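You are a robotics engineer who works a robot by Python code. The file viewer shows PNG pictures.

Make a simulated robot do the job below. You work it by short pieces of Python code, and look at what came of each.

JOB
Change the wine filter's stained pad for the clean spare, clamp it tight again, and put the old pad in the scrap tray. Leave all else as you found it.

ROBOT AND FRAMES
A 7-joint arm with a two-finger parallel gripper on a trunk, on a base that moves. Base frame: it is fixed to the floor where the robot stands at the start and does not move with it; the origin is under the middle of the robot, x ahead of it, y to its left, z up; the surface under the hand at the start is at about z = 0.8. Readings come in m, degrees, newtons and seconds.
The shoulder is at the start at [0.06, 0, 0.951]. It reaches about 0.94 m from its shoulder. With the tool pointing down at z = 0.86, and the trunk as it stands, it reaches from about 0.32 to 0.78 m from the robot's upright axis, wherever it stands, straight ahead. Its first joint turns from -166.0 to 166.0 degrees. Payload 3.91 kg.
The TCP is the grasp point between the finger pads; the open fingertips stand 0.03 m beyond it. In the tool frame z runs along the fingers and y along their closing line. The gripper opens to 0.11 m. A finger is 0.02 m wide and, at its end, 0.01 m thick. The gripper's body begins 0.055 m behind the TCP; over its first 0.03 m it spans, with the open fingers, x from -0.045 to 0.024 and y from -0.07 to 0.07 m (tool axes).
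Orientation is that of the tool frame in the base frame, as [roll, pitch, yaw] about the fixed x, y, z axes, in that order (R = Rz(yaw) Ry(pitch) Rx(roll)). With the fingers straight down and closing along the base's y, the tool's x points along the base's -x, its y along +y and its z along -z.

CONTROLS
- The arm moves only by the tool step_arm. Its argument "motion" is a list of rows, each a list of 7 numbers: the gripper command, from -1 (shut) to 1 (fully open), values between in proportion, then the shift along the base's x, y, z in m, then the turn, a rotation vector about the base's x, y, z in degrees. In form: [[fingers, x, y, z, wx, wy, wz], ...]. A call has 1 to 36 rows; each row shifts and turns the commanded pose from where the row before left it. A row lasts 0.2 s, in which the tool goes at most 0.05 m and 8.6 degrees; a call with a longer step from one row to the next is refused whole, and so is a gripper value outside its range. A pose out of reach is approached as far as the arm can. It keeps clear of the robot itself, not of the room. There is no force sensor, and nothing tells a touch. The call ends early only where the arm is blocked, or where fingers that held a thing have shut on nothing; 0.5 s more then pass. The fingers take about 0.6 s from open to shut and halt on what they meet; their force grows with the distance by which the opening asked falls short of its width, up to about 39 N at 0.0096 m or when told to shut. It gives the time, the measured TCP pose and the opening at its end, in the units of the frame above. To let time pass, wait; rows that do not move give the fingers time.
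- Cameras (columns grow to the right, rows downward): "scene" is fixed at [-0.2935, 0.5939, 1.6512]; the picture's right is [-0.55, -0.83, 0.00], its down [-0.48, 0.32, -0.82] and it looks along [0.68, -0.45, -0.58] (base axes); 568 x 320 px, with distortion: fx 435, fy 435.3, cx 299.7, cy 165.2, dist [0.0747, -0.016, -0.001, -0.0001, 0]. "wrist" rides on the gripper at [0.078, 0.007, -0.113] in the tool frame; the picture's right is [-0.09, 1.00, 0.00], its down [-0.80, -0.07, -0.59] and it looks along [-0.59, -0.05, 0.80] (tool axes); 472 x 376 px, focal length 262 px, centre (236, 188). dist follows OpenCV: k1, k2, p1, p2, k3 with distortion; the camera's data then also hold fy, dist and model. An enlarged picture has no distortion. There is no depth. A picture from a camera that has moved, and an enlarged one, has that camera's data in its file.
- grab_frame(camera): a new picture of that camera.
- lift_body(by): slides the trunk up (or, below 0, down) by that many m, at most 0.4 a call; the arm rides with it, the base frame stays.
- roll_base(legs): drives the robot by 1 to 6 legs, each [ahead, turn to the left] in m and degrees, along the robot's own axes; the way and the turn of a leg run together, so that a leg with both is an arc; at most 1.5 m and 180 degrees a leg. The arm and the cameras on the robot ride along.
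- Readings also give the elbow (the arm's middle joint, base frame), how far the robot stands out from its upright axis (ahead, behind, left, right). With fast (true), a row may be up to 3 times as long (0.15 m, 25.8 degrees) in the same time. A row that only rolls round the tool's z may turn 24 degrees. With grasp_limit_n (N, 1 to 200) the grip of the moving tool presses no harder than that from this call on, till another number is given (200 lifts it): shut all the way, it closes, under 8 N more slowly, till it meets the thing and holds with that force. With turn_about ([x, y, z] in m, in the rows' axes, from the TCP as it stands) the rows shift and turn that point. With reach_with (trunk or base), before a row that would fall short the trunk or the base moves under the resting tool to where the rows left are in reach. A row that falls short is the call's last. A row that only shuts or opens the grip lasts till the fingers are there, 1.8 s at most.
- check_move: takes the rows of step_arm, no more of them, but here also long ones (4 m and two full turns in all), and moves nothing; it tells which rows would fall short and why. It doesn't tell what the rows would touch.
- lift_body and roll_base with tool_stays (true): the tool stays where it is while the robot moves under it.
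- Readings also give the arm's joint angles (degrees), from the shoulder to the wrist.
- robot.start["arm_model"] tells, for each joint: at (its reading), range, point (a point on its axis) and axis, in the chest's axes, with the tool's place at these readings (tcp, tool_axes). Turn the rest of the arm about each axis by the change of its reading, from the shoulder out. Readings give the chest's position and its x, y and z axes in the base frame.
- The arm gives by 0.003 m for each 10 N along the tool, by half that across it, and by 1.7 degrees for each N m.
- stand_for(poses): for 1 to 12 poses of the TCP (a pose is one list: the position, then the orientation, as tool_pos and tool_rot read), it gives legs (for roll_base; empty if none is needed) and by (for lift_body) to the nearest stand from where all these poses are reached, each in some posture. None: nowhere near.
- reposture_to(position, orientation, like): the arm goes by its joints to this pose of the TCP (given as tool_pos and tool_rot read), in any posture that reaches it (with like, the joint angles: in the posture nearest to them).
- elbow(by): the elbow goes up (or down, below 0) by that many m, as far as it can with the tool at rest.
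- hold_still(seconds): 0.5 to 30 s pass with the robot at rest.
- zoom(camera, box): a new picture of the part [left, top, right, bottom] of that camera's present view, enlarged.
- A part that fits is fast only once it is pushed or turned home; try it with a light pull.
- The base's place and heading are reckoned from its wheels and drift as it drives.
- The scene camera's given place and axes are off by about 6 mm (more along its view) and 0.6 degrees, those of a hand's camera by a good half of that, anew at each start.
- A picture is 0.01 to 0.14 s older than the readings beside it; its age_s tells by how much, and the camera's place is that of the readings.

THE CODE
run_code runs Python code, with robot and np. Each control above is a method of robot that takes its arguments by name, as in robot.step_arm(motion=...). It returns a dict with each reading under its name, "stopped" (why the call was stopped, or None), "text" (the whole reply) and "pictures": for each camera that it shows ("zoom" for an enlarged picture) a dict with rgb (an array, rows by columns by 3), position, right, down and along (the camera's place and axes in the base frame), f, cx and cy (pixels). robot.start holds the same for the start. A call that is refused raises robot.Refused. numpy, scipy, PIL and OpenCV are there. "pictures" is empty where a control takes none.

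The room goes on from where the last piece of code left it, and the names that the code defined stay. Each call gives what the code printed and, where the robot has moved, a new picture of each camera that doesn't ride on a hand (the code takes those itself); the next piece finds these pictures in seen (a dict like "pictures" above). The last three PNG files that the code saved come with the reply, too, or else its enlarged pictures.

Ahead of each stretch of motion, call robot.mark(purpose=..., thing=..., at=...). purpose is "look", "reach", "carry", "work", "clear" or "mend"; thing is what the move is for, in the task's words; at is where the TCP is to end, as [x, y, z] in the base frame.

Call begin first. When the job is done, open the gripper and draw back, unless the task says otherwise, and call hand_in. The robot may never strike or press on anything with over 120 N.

Request:
begin()

```text
The code runs in /workdir/runs/start0.
clock: 0.0
tool_pos: [0.3962, -0.121, 1.0804]
tool_rot: [-179.9, 0.1, -179.9]
gripper_width: 0.11
joint angles: [-4.6, -9.7, -22.8, 112.1, -3.5, 75.5, -17.2]
elbow: [0.03, -0.0171, 1.3335]
trunk travel left (down, up): [-0.396, 0.214]
robot x, y, heading: [-0.0011, -0.0009, -0.0]
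stands out: [0.444, 0.249, 0.258, 0.258]
chest position: [0.0222, 0.0008, 0.9562]
chest axes: [[0.9997, 0.0, -0.0237], [0.0, 1.0, 0.0], [0.0237, 0.0, 0.9997]]
at 0 s; pictures: scene
```

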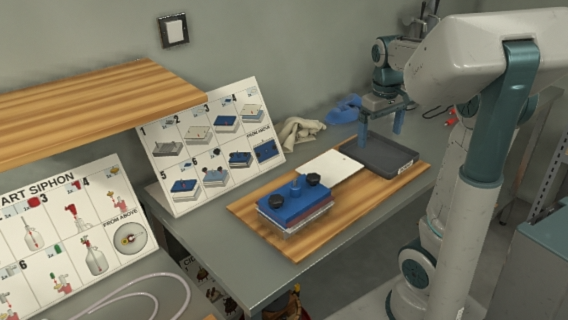

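```python
from PIL import Image
print(robot.start.keys())
print(robot.start['arm_model'])
def save(p,name,s=1):
    im=Image.fromarray(np.asarray(p['rgb']).astype(np.uint8))
    if s!=1: im=im.resize((int(im.width*s),int(im.height*s)),Image.LANCZOS)
    im.save(name)
z1=robot.zoom(camera='scene',box=[125,70,295,225])['pictures']['zoom']; save(z1,'a.png')
z2=robot.zoom(camera='scene',box=[245,160,345,245])['pictures']['zoom']; save(z2,'b.png')
w=robot.grab_frame(camera='wrist')['pictures']['wrist']; save(w,'c.png',2)
for p in (z1,z2,w): print({k:(v if k!='rgb' else v.shape) for k,v in p.items()})
```

```text
dict_keys(['stopped', 'text', 'clock', 'tool_pos', 'tool_rot', 'gripper_width', 'joint angles', 'elbow', 'trunk travel left (down, up)', 'robot x, y, heading', 'stands out', 'chest position', 'chest axes', 'pictures', 'arm_model'])
{'at': [-4.59, -9.67, -22.76, 112.14, -3.49, 75.54, -17.18], 'range': [[-164.0, 164.0], [-84.0, 118.0], [-147.0, 147.0], [2.0, 147.0], [-164.0, 164.0], [-115.0, 115.0], [-172.0, 172.0]], 'point': [[0.0413, 0.0, -0.1633], [0.0375, 0.0, -0.0033], [0.0158, -0.0016, 0.1086], [0.0003, -0.017, 0.3764], [0.1118, -0.0538, 0.3902], [0.3346, -0.1216, 0.3412], [0.3379, -0.1216, 0.2713]], 'axis': [[0.0237, 0.0, -0.9997], [-0.08, 0.9968, -0.0019], [-0.1907, -0.0135, 0.9816], [0.3047, 0.9497, 0.0722], [0.9362, -0.2847, -0.2059], [0.2935, 0.9559, 0.0127], [0.0467, -0.0011, -0.9989]], 'slides': [False, False, False, False, False, False, False], 'tcp': [0.3442, -0.1218, 0.1364], 'tool_axes': [[-0.9989, -0.0018, -0.0467], [-0.0017, 1.0, -0.0012], [0.0467, -0.0011, -0.9989]]}
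{'position': array([-0.2935,  0.5939,  1.6512]), 'right': array([-0.5518, -0.834 ,  0.    ]), 'down': array([-0.4809,  0.3182, -0.817 ]), 'along': array([ 0.6814, -0.4508, -0.5766]), 'f': 898.7, 'cx': 467.1, 'cy': 195.7, 'age_s': 0.019, 'rgb': (319, 568, 3)}
{'position': array([-0.2935,  0.5939,  1.6512]), 'right': array([-0.5518, -0.834 ,  0.    ]), 'down': array([-0.4809,  0.3182, -0.817 ]), 'along': array([ 0.6814, -0.4508, -0.5766]), 'f': 1636.9, 'cx': 301.5, 'cy': 19.4, 'age_s': 0.019, 'rgb': (319, 568, 3)}
{'position': array([ 0.3173, -0.1151,  1.1923]), 'right': array([ 0.0862,  0.9963, -0.0012]), 'down': array([ 0.801 , -0.0685,  0.5948]), 'along': array([ 0.5925, -0.0523, -0.8039]), 'f': 261.9, 'cx': 236.0, 'cy': 188.0, 'age_s': 0.027, 'rgb': (376, 472, 3)}
at 0 s; pictures: a.png, b.png, c.png
```

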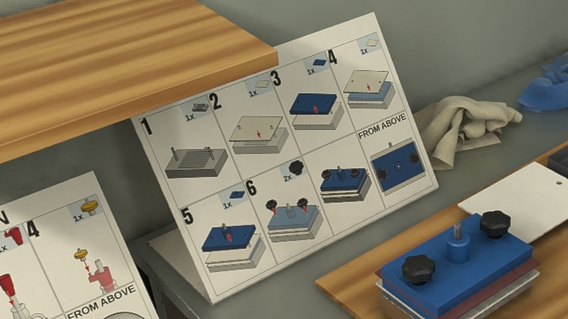

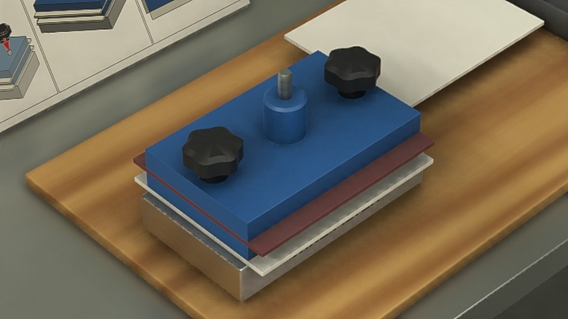

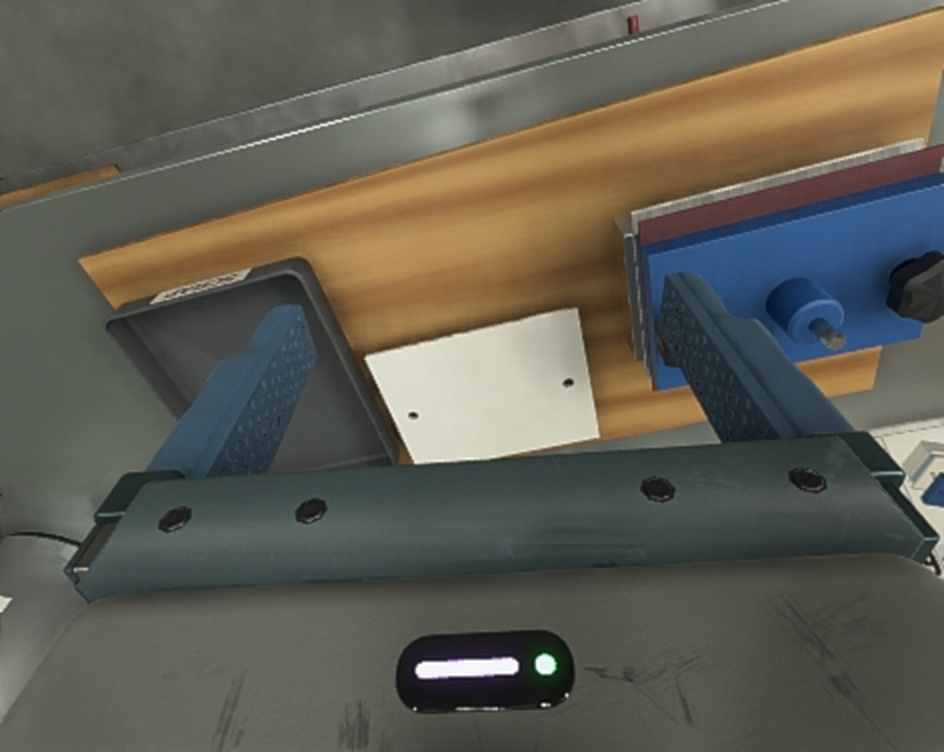

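```python
def Z(box,name,cam='scene',s=2):
    p=robot.zoom(camera=cam,box=box)['pictures']['zoom']; save(p,name,s); return p
Z([132,100,222,160],'a.png');Z([195,75,285,135],'b.png');Z([155,150,245,215],'c.png')
print(robot.start['text'])
```

```text
clock: 0.0
tool_pos: [0.3962, -0.121, 1.0804]
tool_rot: [-179.9, 0.1, -179.9]
gripper_width: 0.11
joint angles: [-4.6, -9.7, -22.8, 112.1, -3.5, 75.5, -17.2]
elbow: [0.03, -0.0171, 1.3335]
trunk travel left (down, up): [-0.396, 0.214]
robot x, y, heading: [-0.0011, -0.0009, -0.0]
stands out: [0.444, 0.249, 0.258, 0.258]
chest position: [0.0222, 0.0008, 0.9562]
chest axes: [[0.9997, 0.0, -0.0237], [0.0, 1.0, 0.0], [0.0237, 0.0, 0.9997]]
at 0 s; pictures: a.png, b.png, c.png
```

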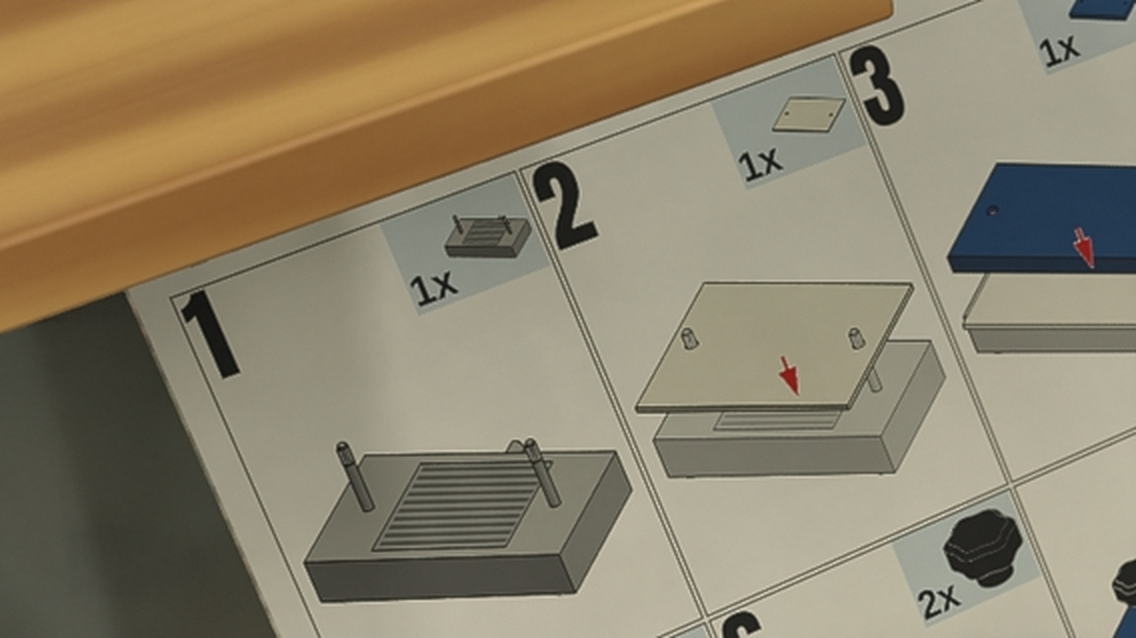

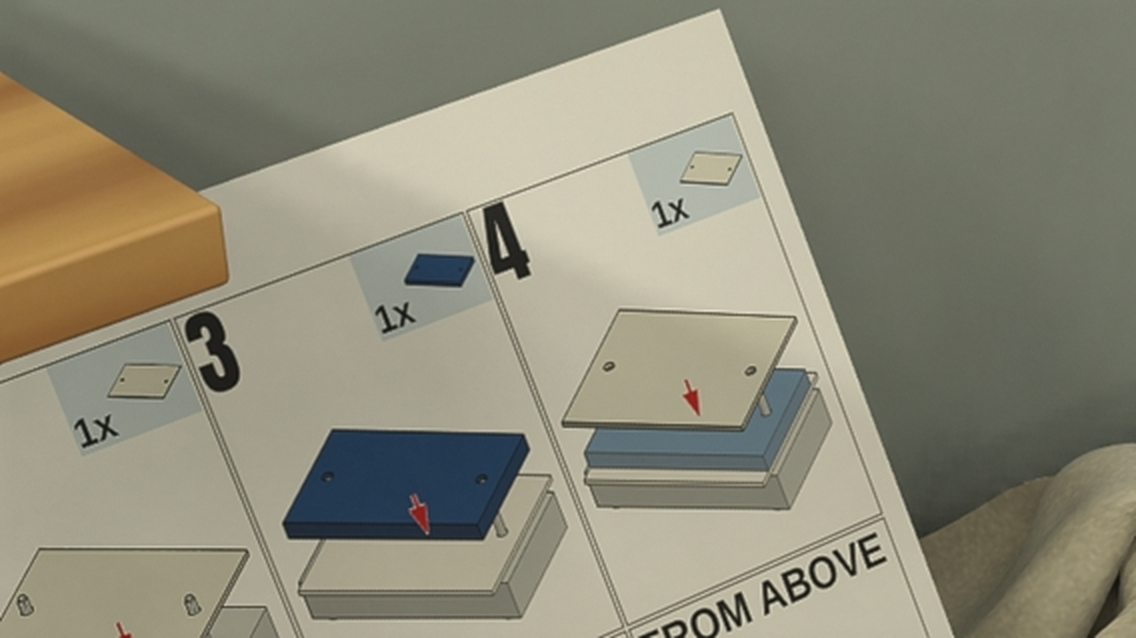

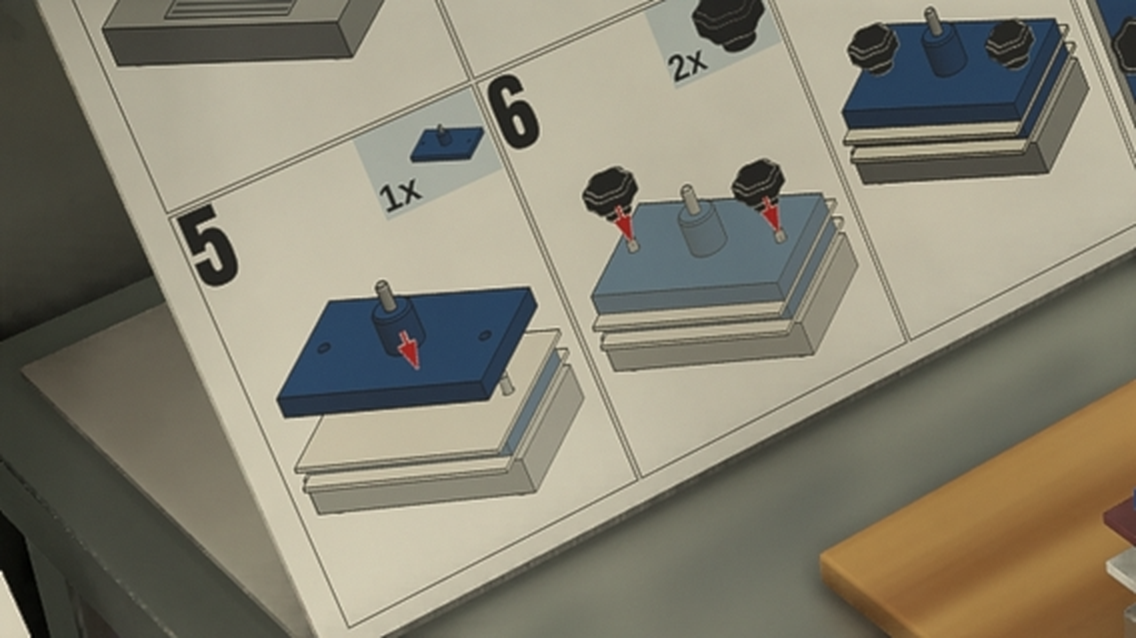

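```python
Z([215,120,295,175],'a.png');Z([285,140,375,195],'b.png');Z([330,120,430,185],'c.png')
```

```text
at 0 s; pictures: a.png, b.png, c.png
```

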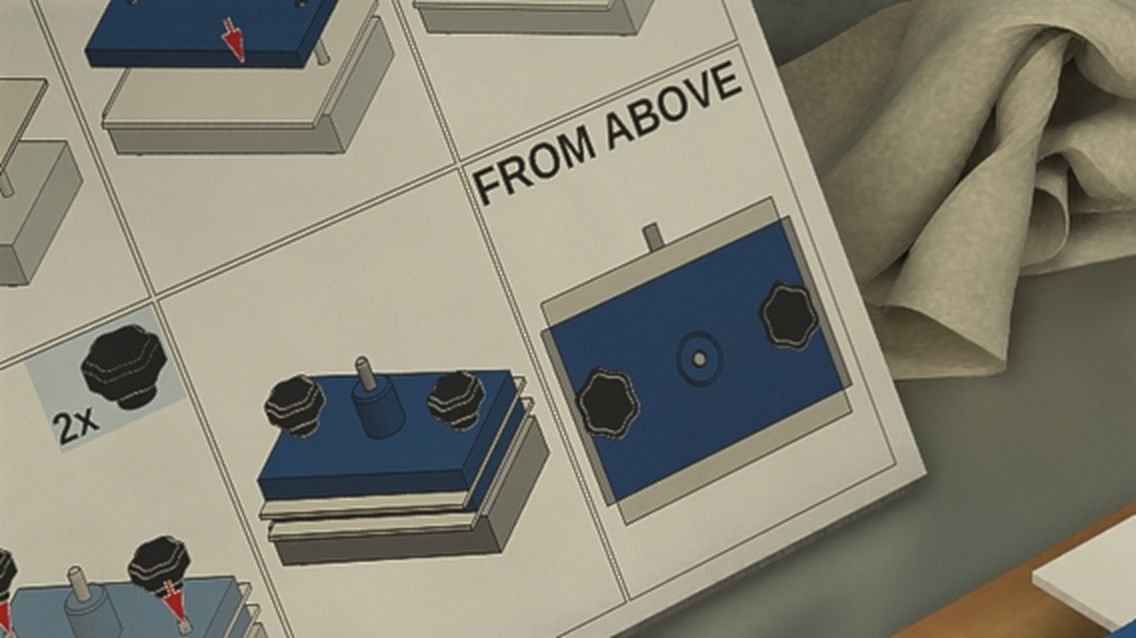

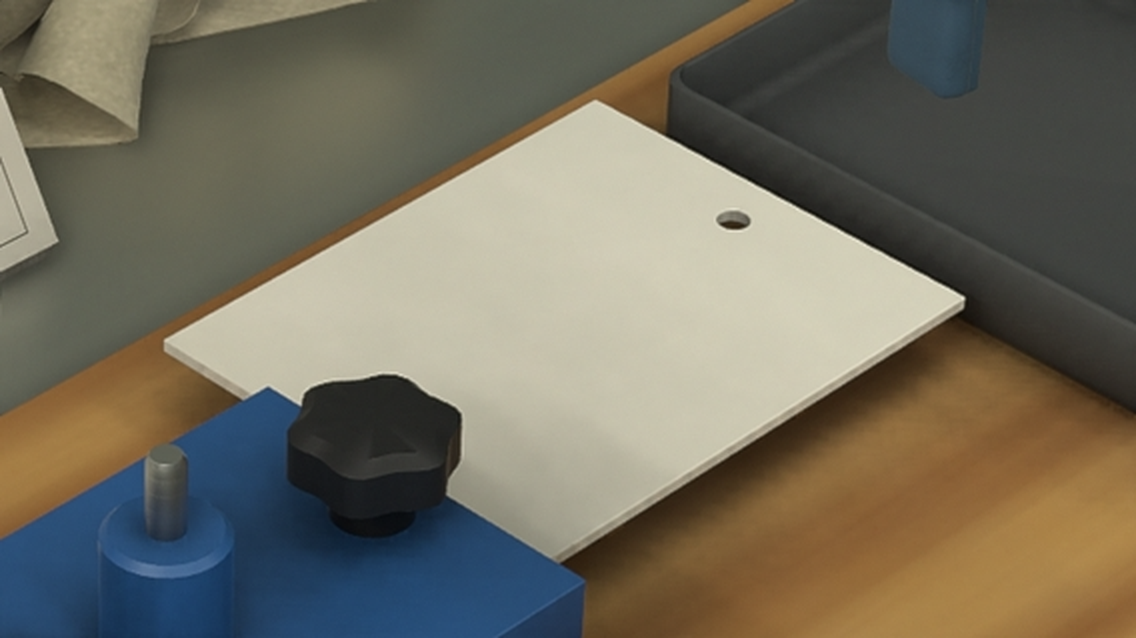

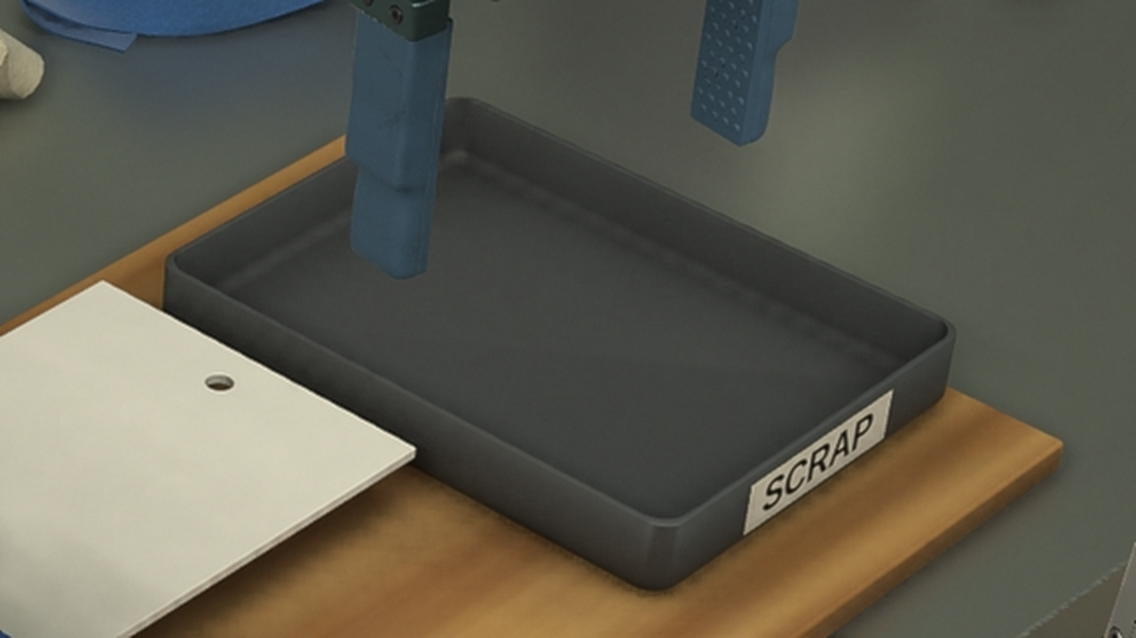

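```python
def ray(p,u,v):
    d=np.array(p['along'])+np.array(p['right'])*(u-p['cx'])/p['f']+np.array(p['down'])*(v-p['cy'])/p.get('fy',p['f'])
    return np.array(p['position']),d/np.linalg.norm(d)
def onz(p,u,v,z):
    o,d=ray(p,u,v); return o+d*(z-o[2])/d[2]
def proj(p,X):
    d=np.array(X)-np.array(p['position']); a=d@np.array(p['along'])
    return np.stack([p['cx']+p['f']*(d@np.array(p['right']))/a,p['cy']+p.get('fy',p['f'])*(d@np.array(p['down']))/a],-1)
def tri(*obs):
    A=np.zeros((3,3));b=np.zeros(3)
    rs=[ray(*o) for o in obs]
    for o,d in rs:
        M=np.eye(3)-np.outer(d,d);A+=M;b+=M@o
    X=np.linalg.solve(A,b)
    return X,[round(float(np.linalg.norm(np.cross(X-o,d))),4) for o,d in rs]
np.set_printoptions(precision=4,suppress=True)
S1=Z([250,168,340,243],'a.png')
W1=Z([290,55,472,205],'b.png','wrist')
W2=Z([170,130,320,250],'c.png','wrist')
for p in (S1,W1,W2): print({k:(v if k!='rgb' else v.shape) for k,v in p.items()})
```

```text
{'position': array([-0.2935,  0.5939,  1.6512]), 'right': array([-0.5518, -0.834 ,  0.    ]), 'down': array([-0.4809,  0.3182, -0.817 ]), 'along': array([ 0.6814, -0.4508, -0.5766]), 'f': 1854.8, 'cx': 303.9, 'cy': -12.1, 'age_s': 0.019, 'rgb': (319, 568, 3)}
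{'position': array([ 0.3173, -0.1151,  1.1923]), 'right': array([ 0.0862,  0.9963, -0.0012]), 'down': array([ 0.801 , -0.0685,  0.5948]), 'along': array([ 0.5925, -0.0523, -0.8039]), 'f': 656.6, 'cx': -119.6, 'cy': 333.4, 'age_s': 0.027, 'rgb': (376, 472, 3)}
{'position': array([ 0.3173, -0.1151,  1.1923]), 'right': array([ 0.0862,  0.9963, -0.0012]), 'down': array([ 0.801 , -0.0685,  0.5948]), 'along': array([ 0.5925, -0.0523, -0.8039]), 'f': 820.8, 'cx': 207.8, 'cy': 181.7, 'age_s': 0.027, 'rgb': (376, 472, 3)}
at 0 s; pictures: a.png, b.png, c.png
```

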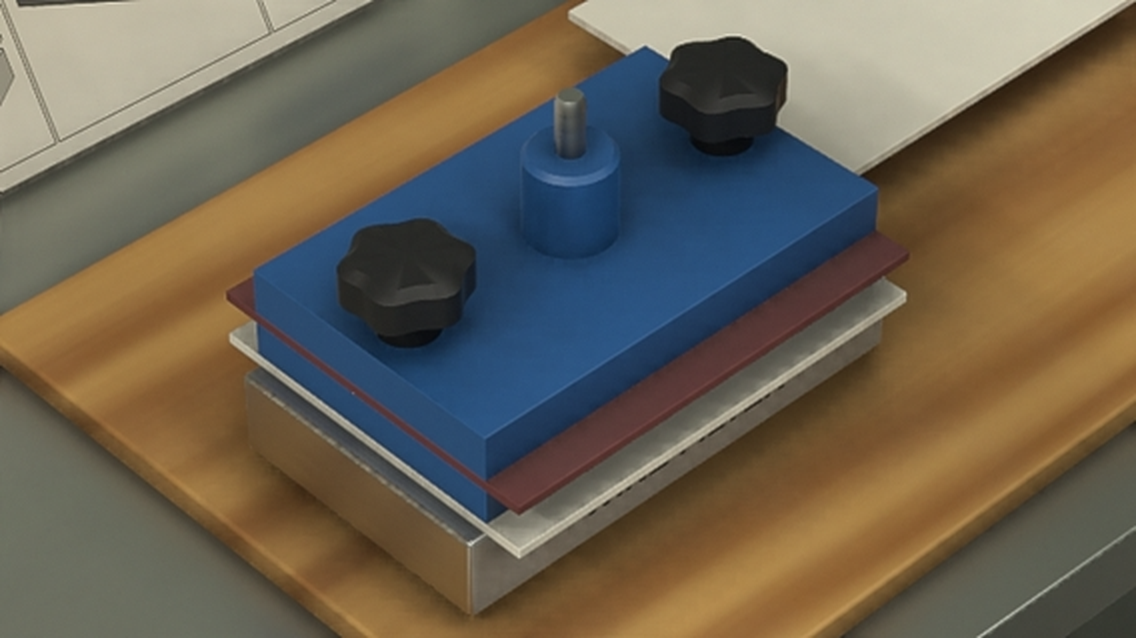

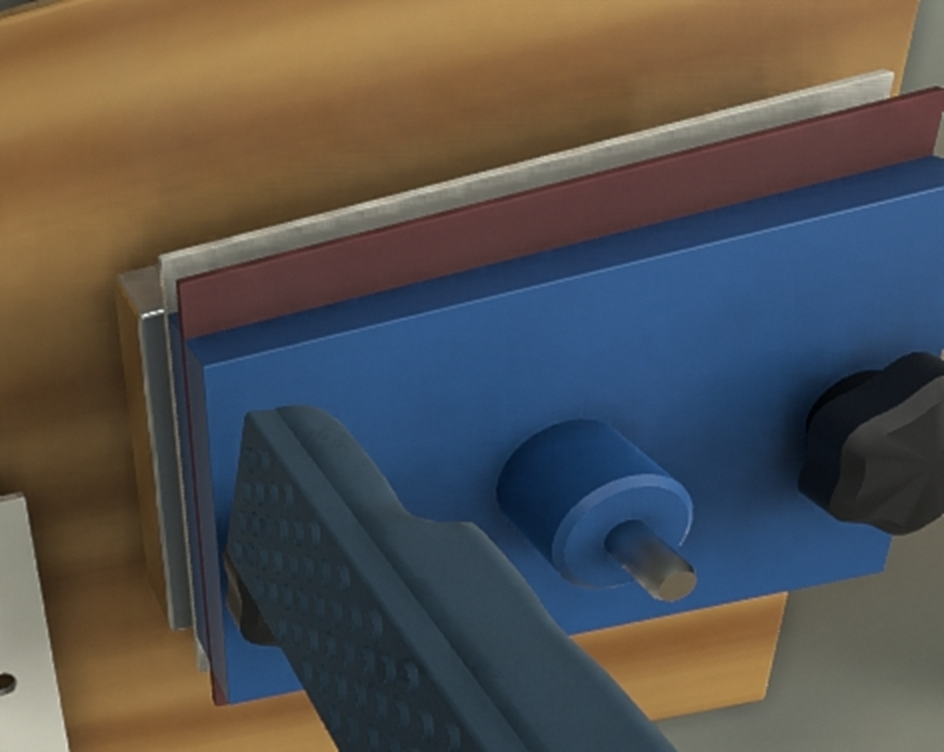

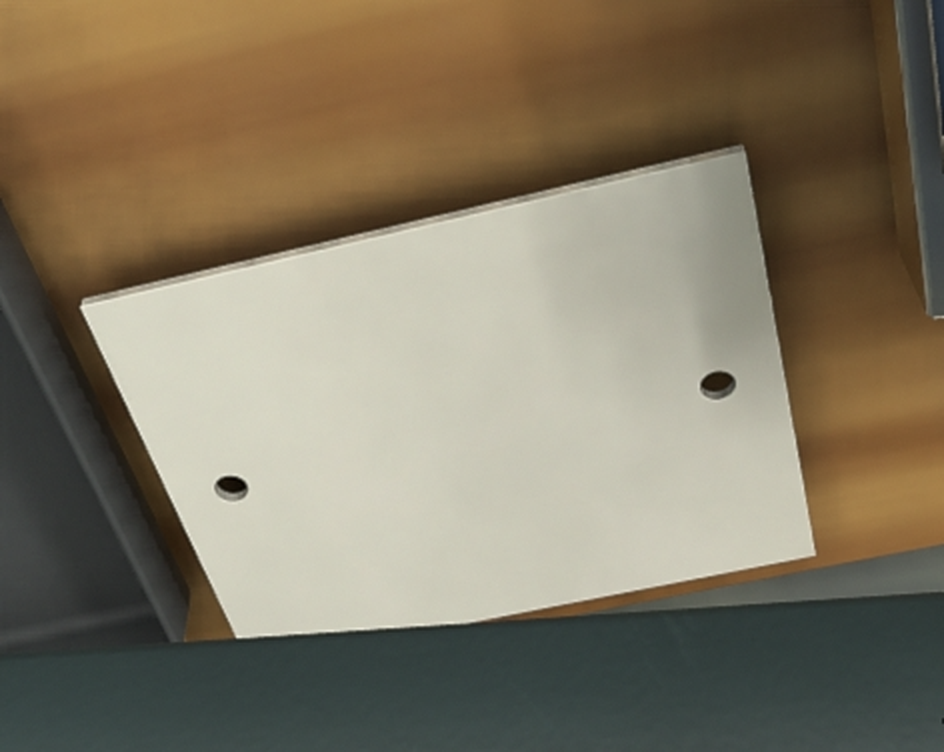

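```python
S2=Z([285,140,375,195],'a.png'); S3=Z([330,120,430,185],'b.png')
def T2(*obs): return tri(*[(p,u/2,v/2) for p,u,v in obs])
print('spout top',T2((S1,570,94),(W1,676,585)))
print('cover near-right top',T2((S1,877,188),(W1,205,366)))
print('cover far-right top',T2((S1,645,46),(W1,229,704)))
print('cover far-left top',T2((S1,254,271),(W1,884,571)))
print('red near-right top',T2((S1,909,254),(W1,180,283)))
print('red near-left top',T2((S1,521,505),(W1,942,92)))
print('white near-right top',T2((S1,906,292),(W1,162,259)))
print('white near-left top',T2((S1,520,550),(W1,893,74)))
print('base near-right bottom',T2((S1,881,341),(W1,118,275)))
print('knob left top',T2((S1,406,257),(W1,925,462)))
print('spare near right',T2((S2,965,298),(W2,82,306)))
print('spare far left',T2((S2,165,343),(W2,815,554)))
print('spare hole right',T2((S2,733,219),(W2,231,488)))
print('board far-left', T2((S1,-20,330),(W1,767,695)))
print('board near right',T2((S3,1062,441),(w,79,260)))
print('tray near left top',T2((S3,662,525),(w,305,260)))
```

```text
spout top (array([0.5014, 0.0818, 0.9367]), [0.001, 0.001])
cover near-right top (array([ 0.4633, -0.0152,  0.8813]), [0.0011, 0.0011])
cover far-right top (array([0.5736, 0.0043, 0.8806]), [0.0005, 0.0005])
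cover far-left top (array([0.5399, 0.1794, 0.8822]), [0.0003, 0.0003])
red near-right top (array([ 0.4484, -0.0181,  0.862 ]), [0.0009, 0.0009])
red near-left top (array([0.4167, 0.1553, 0.8634]), [0.0008, 0.0008])
white near-right top (array([ 0.4485, -0.0184,  0.845 ]), [0.0013, 0.0013])
white near-left top (array([0.4165, 0.1562, 0.8452]), [0.0006, 0.0006])
base near-right bottom (array([ 0.4648, -0.0216,  0.8104]), [0.0009, 0.0009])
knob left top (array([0.4897, 0.1509, 0.9092]), [0.0008, 0.0008])
spare near right (array([ 0.5621, -0.2272,  0.825 ]), [0.0011, 0.0011])
spare far left (array([ 0.668 , -0.0247,  0.8271]), [0.0002, 0.0002])
spare hole right (array([ 0.6303, -0.1972,  0.8245]), [0.0008, 0.0008])
board far-left (array([0.6487, 0.2327, 0.8044]), [0.0004, 0.0004])
board near right (array([ 0.4625, -0.4351,  0.8077]), [0.0027, 0.0027])
tray near left top (array([ 0.4626, -0.2443,  0.8473]), [0.0028, 0.0028])
at 0 s; pictures: a.png, b.png
```

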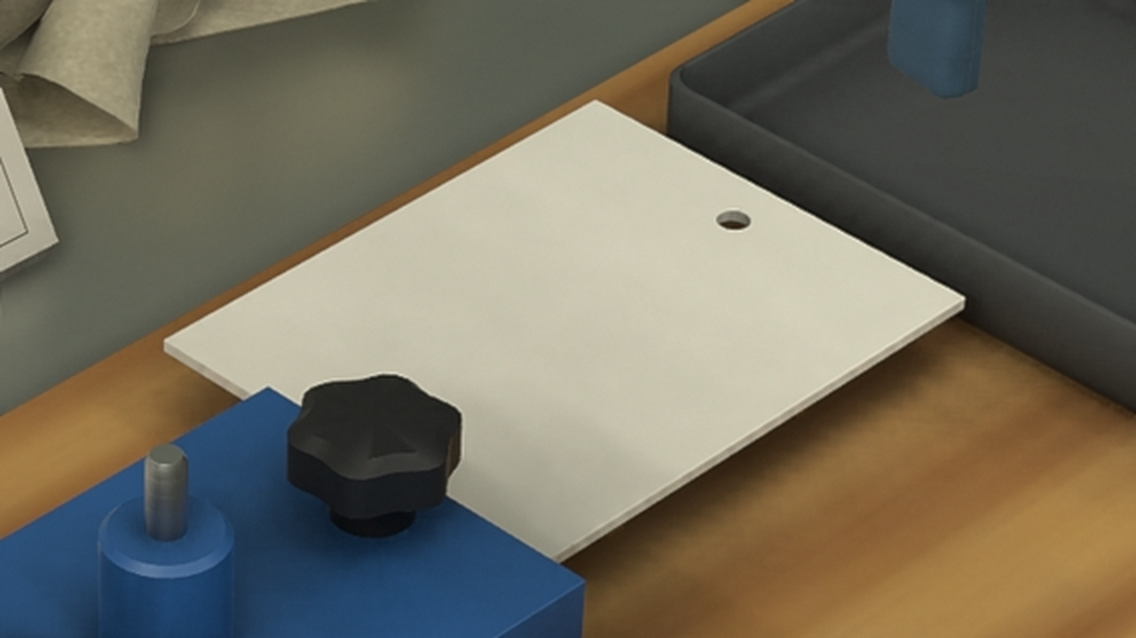

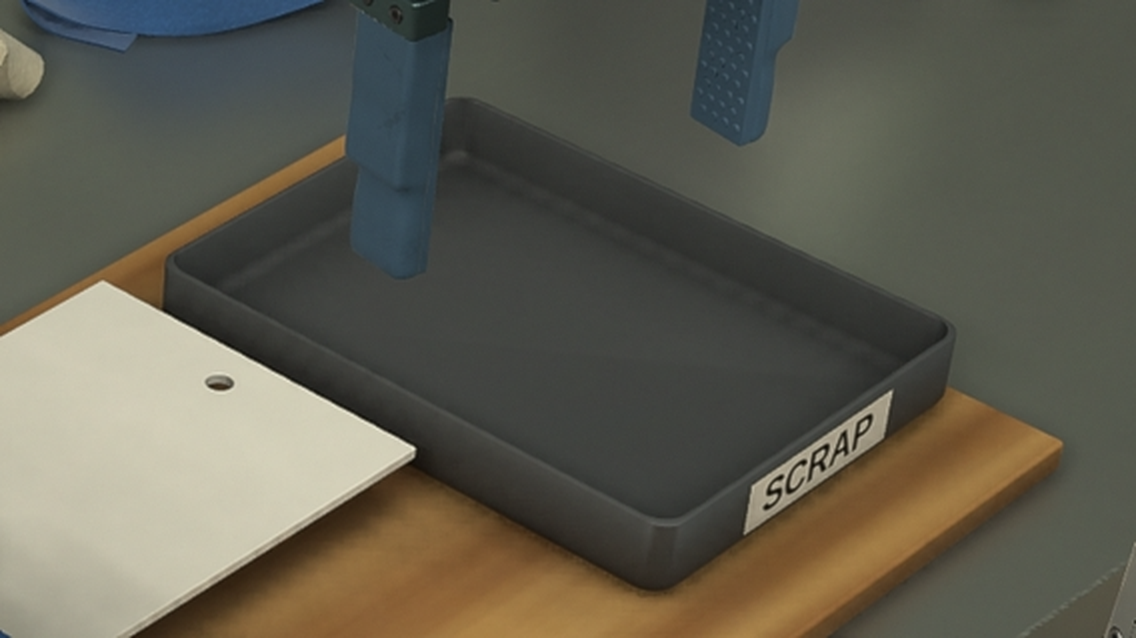

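```python
G1=Z([335,30,435,150],'a.png'); G2=Z([345,85,425,150],'b.png'); S4=Z([215,150,445,320],'c.png')
for p in (G1,G2,S4): print({k:(v if k!='rgb' else v.shape) for k,v in p.items() if k in('f','cx','cy','rgb')})
```

```text
{'f': 1166.8, 'cx': 56.8, 'cy': 359.4, 'rgb': (319, 568, 3)}
{'f': 2142.3, 'cx': -134.0, 'cy': 393.2, 'rgb': (319, 568, 3)}
{'f': 823.3, 'cx': 227.4, 'cy': 28.5, 'rgb': (319, 568, 3)}
at 0 s; pictures: a.png, b.png, c.png
```

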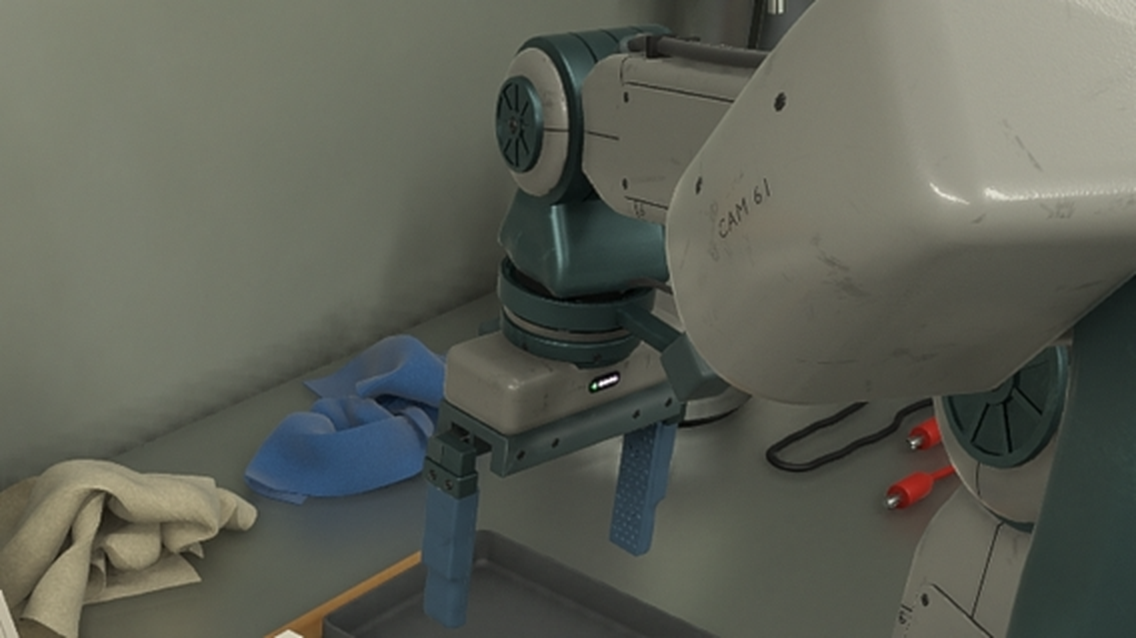

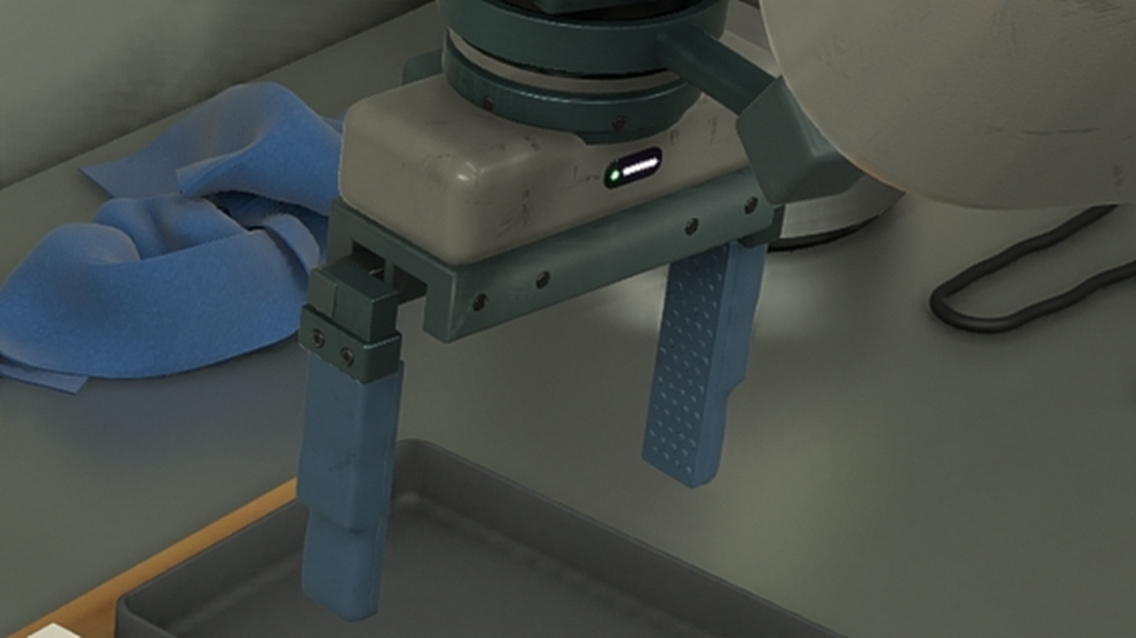

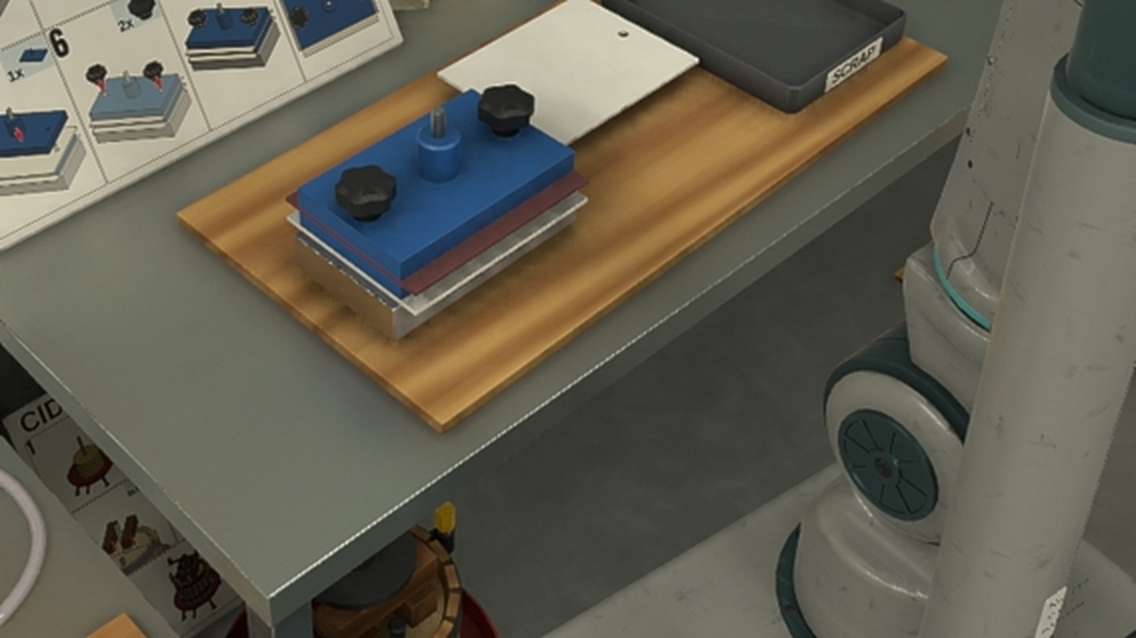

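```python
from scipy.spatial.transform import Rotation as Rot
import cv2
st=robot.start
def pose(r): return np.array(r['tool_pos']),Rot.from_euler('xyz',r['tool_rot'],degrees=True).as_matrix()
P0,R0=pose(st)
for n,uv in dict(board_nl=(441,424),board_fl=(177,214),board_nr=(948,57)).items(): print(n,onz(S4,uv[0]/2,uv[1]/2,0.807))
for n,uv in dict(tab_nl=(270,598),tab_nr=(960,112),tab_l=(0,322),card_l=(0,250),card_r=(402,45)).items(): print(n,onz(S4,uv[0]/2,uv[1]/2,0.799))
for n,uv in dict(nl=(662,528),fl=(165,262),fr=(458,97),nr=(955,330)).items(): print('tray',n,onz(S3,uv[0]/2,uv[1]/2,0.838))
print('tray bottom nl',onz(S3,662/2,590/2,0.807))
for uv in [(82,306),(745,151),(815,554),(231,488),(717,385)]: print('spare',onz(W2,uv[0]/2,uv[1]/2,0.826))
def overlay(p,segs,name,s=2,col=(255,0,0)):
    im=np.array(Image.fromarray(np.asarray(p['rgb']).astype(np.uint8)).resize((p['rgb'].shape[1]*s,p['rgb'].shape[0]*s),Image.LANCZOS))
    for sg in segs:
        q=proj(p,np.array(sg))*s-0.5
        cv2.polylines(im,[np.round(q*16).astype(np.int32)],False,col,1,cv2.LINE_AA,4)
    Image.fromarray(im).save(name)
def box(lo,hi,P=np.zeros(3),R=np.eye(3)):
    c=[np.array([x,y,z]) for x in (lo[0],hi[0]) for y in (lo[1],hi[1]) for z in (lo[2],hi[2])]
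    return [[P+R@c[i],P+R@c[j]] for i in range(8) for j in range(i) if bin(i^j).count('1')==1]
segs=box([-.01,.055,0],[.01,.065,.03],P0,R0)+box([-.01,-.065,0],[.01,-.055,.03],P0,R0)+box([-.024,-.06,-.073],[.024,.06,-.055],P0,R0)
overlay(G2,segs,'a.png');overlay(w,segs,'b.png')
```

```text
board_nl [0.3506 0.179  0.807 ]
board_fl [0.6463 0.2331 0.807 ]
board_nr [ 0.4622 -0.4319  0.807 ]
tab_nl [0.2968 0.3391 0.799 ]
tab_nr [ 0.4065 -0.3884  0.799 ]
tab_l [0.6169 0.3902 0.799 ]
card_l [0.6919 0.3618 0.799 ]
card_r [ 0.7558 -0.0428  0.799 ]
tray nl [ 0.4726 -0.2513  0.838 ]
tray fl [ 0.6855 -0.2149  0.838 ]
tray fr [ 0.7152 -0.3753  0.838 ]
tray nr [ 0.5021 -0.4142  0.838 ]
tray bottom nl [ 0.4765 -0.2599  0.807 ]
spare [ 0.5603 -0.2272  0.826 ]
spare [ 0.5277 -0.05    0.826 ]
spare [ 0.6693 -0.0243  0.826 ]
spare [ 0.6281 -0.197   0.826 ]
spare [ 0.602  -0.0554  0.826 ]
at 0 s; pictures: a.png, b.png
```

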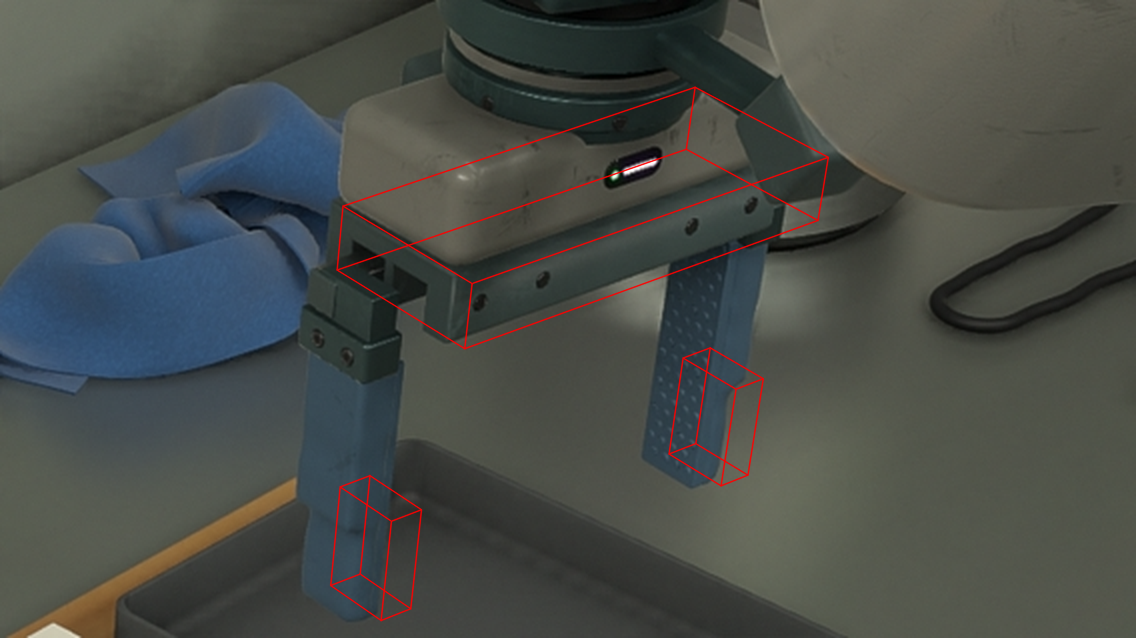

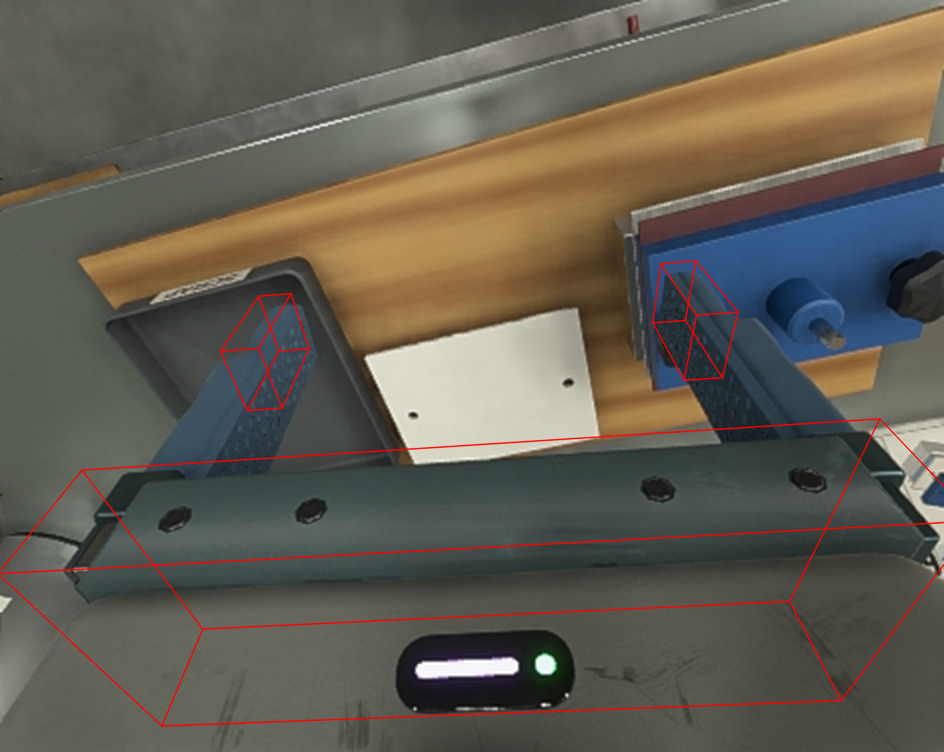

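```python
ang=np.radians(10.45)
U=np.array([np.cos(ang),np.sin(ang),0]);V=np.array([-np.sin(ang),np.cos(ang),0]);K=np.array([0,0,1.])
F=np.array([0.5016,0.082,0])
def Wp(u,v,z): return F+U*u+V*v+K*z
def uv(X): d=np.array(X)-F; return np.stack([d@U,d@V,d@K],-1)
def Rz(a): return Rot.from_euler('z',a,degrees=True).as_matrix()
def Rdown(yaw): return Rz(yaw)@np.diag([-1.,1,-1])
def Rside(yaw,th,up=1):
    a=np.radians(yaw);t=np.radians(th);h=np.array([np.cos(a),np.sin(a),0])
    z=h*np.cos(t)-K*np.sin(t);y=up*(K*np.cos(t)+h*np.sin(t));return np.stack([np.cross(y,z),y,z],1)
def rpy(R): return Rot.from_matrix(R).as_euler('xyz',degrees=True)
def pl(P,R): return [float(x) for x in P]+[float(x) for x in rpy(R)]
poses={'kL':(Wp(0,.072,.915),Rdown(10)),'kR':(Wp(0,-.072,.915),Rdown(10)),'cov':(Wp(0,.205,.85),Rdown(100)),
'old':(Wp(-.092,0,.863),Rside(10.45,5)),'oldup':(Wp(-.092,0,.93),Rside(10.45,0)),'spare':(Wp(-.015,-.225,.838),Rside(10.45,29)),
'tray':(Wp(.02,-.33,.86),Rside(-79.55,35))}
print(robot.stand_for(poses=[pl(*p) for p in poses.values()])['text'])
for n,p in poses.items(): print(n,robot.stand_for(poses=[pl(*p)])['text'])
am=st['arm_model'];q0=np.array(am['at']);rng=np.array(am['range']);pts=np.array(am['point']);axs=np.array(am['axis']);axs/=np.linalg.norm(axs,axis=1)[:,None]
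def fk(q,cp,ca):
    R=np.eye(3);t=np.zeros(3);js=[]
    for i in range(7):
        js.append(R@pts[i]+t)
        Ri=Rot.from_rotvec(axs[i]*np.radians(q[i]-q0[i])).as_matrix()
        t=t+R@(pts[i]-Ri@pts[i]);R=R@Ri
    C=np.array(ca).T
    return cp+C@(R@np.array(am['tcp'])+t),C@R@np.array(am['tool_axes']).T,np.array([cp+C@j for j in js])
print(fk(q0,np.array(st['chest position']),st['chest axes']))
```

```text
legs: [[-0.075, 0.0]]
by: 0.2
kL legs: []
by: 0.0
kR legs: []
by: 0.0
cov legs: []
by: 0.0
old legs: [[-0.075, 0.0]]
by: 0.1
oldup legs: [[-0.15, 0.0]]
by: 0.0
spare legs: []
by: 0.0
tray legs: []
by: 0.0
(array([ 0.3695, -0.121 ,  1.0844]), array([[-0.9997, -0.0017,  0.023 ],
       [-0.0018,  1.    , -0.0011],
       [-0.023 , -0.0012, -0.9997]]), array([[ 0.0596,  0.0008,  0.792 ],
       [ 0.0596,  0.0008,  0.952 ],
       [ 0.0406, -0.0008,  1.0644],
       [ 0.0314, -0.0162,  1.3325],
       [ 0.1432, -0.053 ,  1.3436],
       [ 0.3648, -0.1208,  1.2894],
       [ 0.3664, -0.1208,  1.2194]]))
at 0 s; pictures: scene
```

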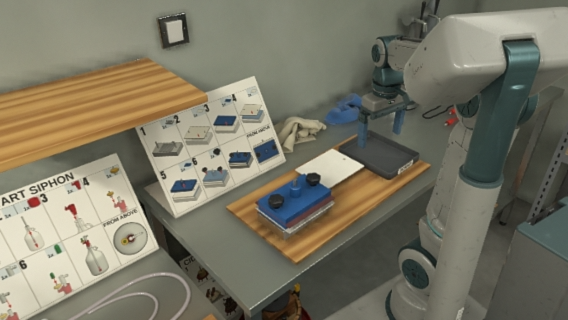

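```python
print(st['tool_pos'],st['chest position'],st['chest axes'],am['tcp'])
Pm,Rm,js=fk(q0,np.array(st['chest position']),st['chest axes'])
C=np.array(st['chest axes']).T
segs=[[js[5]-0.05*C@axs[5],js[5]+0.05*C@axs[5]],[js[5],Pm],[P0,P0+K*0.205]]+box([-.01,.055,0],[.01,.065,.03],P0,R0)+box([-.01,-.065,0],[.01,-.055,.03],P0,R0)
overlay(G1,segs,'a.png')
r=robot.check_move(motion=[[1,0.09,0.27,-0.1,0,0,0]]);print(r)
r=robot.grab_frame(camera='scene');print(r['text'],r.keys())
```

```text
[0.3962, -0.121, 1.0804] [0.0222, 0.0008, 0.9562] [[0.9997, 0.0, -0.0237], [0.0, 1.0, 0.0], [0.0237, 0.0, 0.9997]] [0.3442, -0.1218, 0.1364]
{'stopped': None, 'text': 'every row is in reach', 'every row is in reach': '', 'pictures': {}}
taken dict_keys(['stopped', 'text', 'taken', 'pictures'])
at 0 s; pictures: scene, a.png
```

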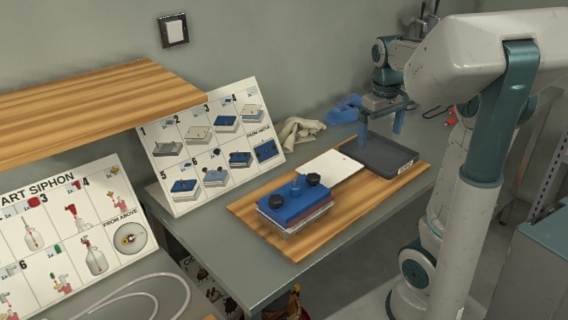

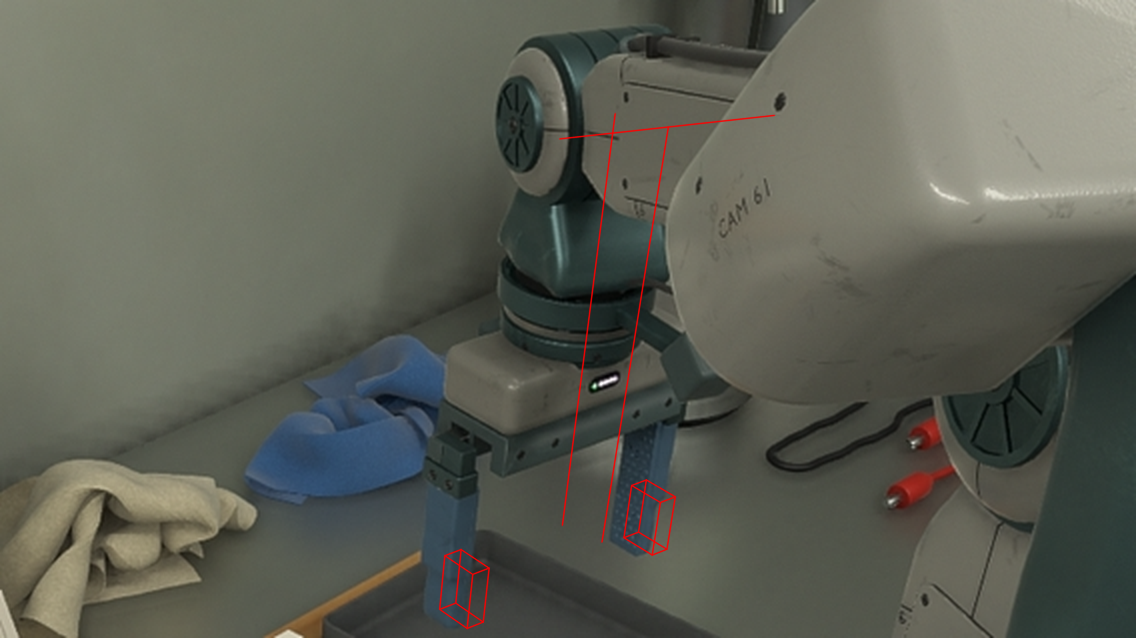

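```python
S5=Z([0,0,400,225],'a.png')
print(S5['f'],S5['cx'],S5['cy'])
print(uv(onz(G1,200/2,422/2,0.799)),uv(onz(G1,480/2,300/2,0.799)))
def topview(p,c,half,z,name=None,n=700):
    # rows: -u down (u up), cols: v to the left
    g=np.linspace(half,-half,n)
    uu,vv=np.meshgrid(g,g,indexing='ij')
    X=F+(uu+c[0])[...,None]*U+(vv+c[1])[...,None]*V+K*z
    q=(proj(p,X)-0.5).astype(np.float32)
    im=cv2.remap(np.asarray(p['rgb']).astype(np.uint8),q[...,0],q[...,1],cv2.INTER_CUBIC)
    if name: Image.fromarray(im).save(name)
    return im
def gam(im,g=0.5): return (255*(im/255.)**g).astype(np.uint8)
a=topview(S1,(0,.072),.035,.906,n=500);b=topview(S1,(0,-.072),.035,.906,n=500)
Image.fromarray(gam(np.hstack([a,b]))).save('b.png')
```

```text
624.6 420.8 233.5
[ 0.4205 -0.5143  0.799 ] [ 0.4087 -0.8424  0.799 ]
at 0 s; pictures: a.png, b.png
```

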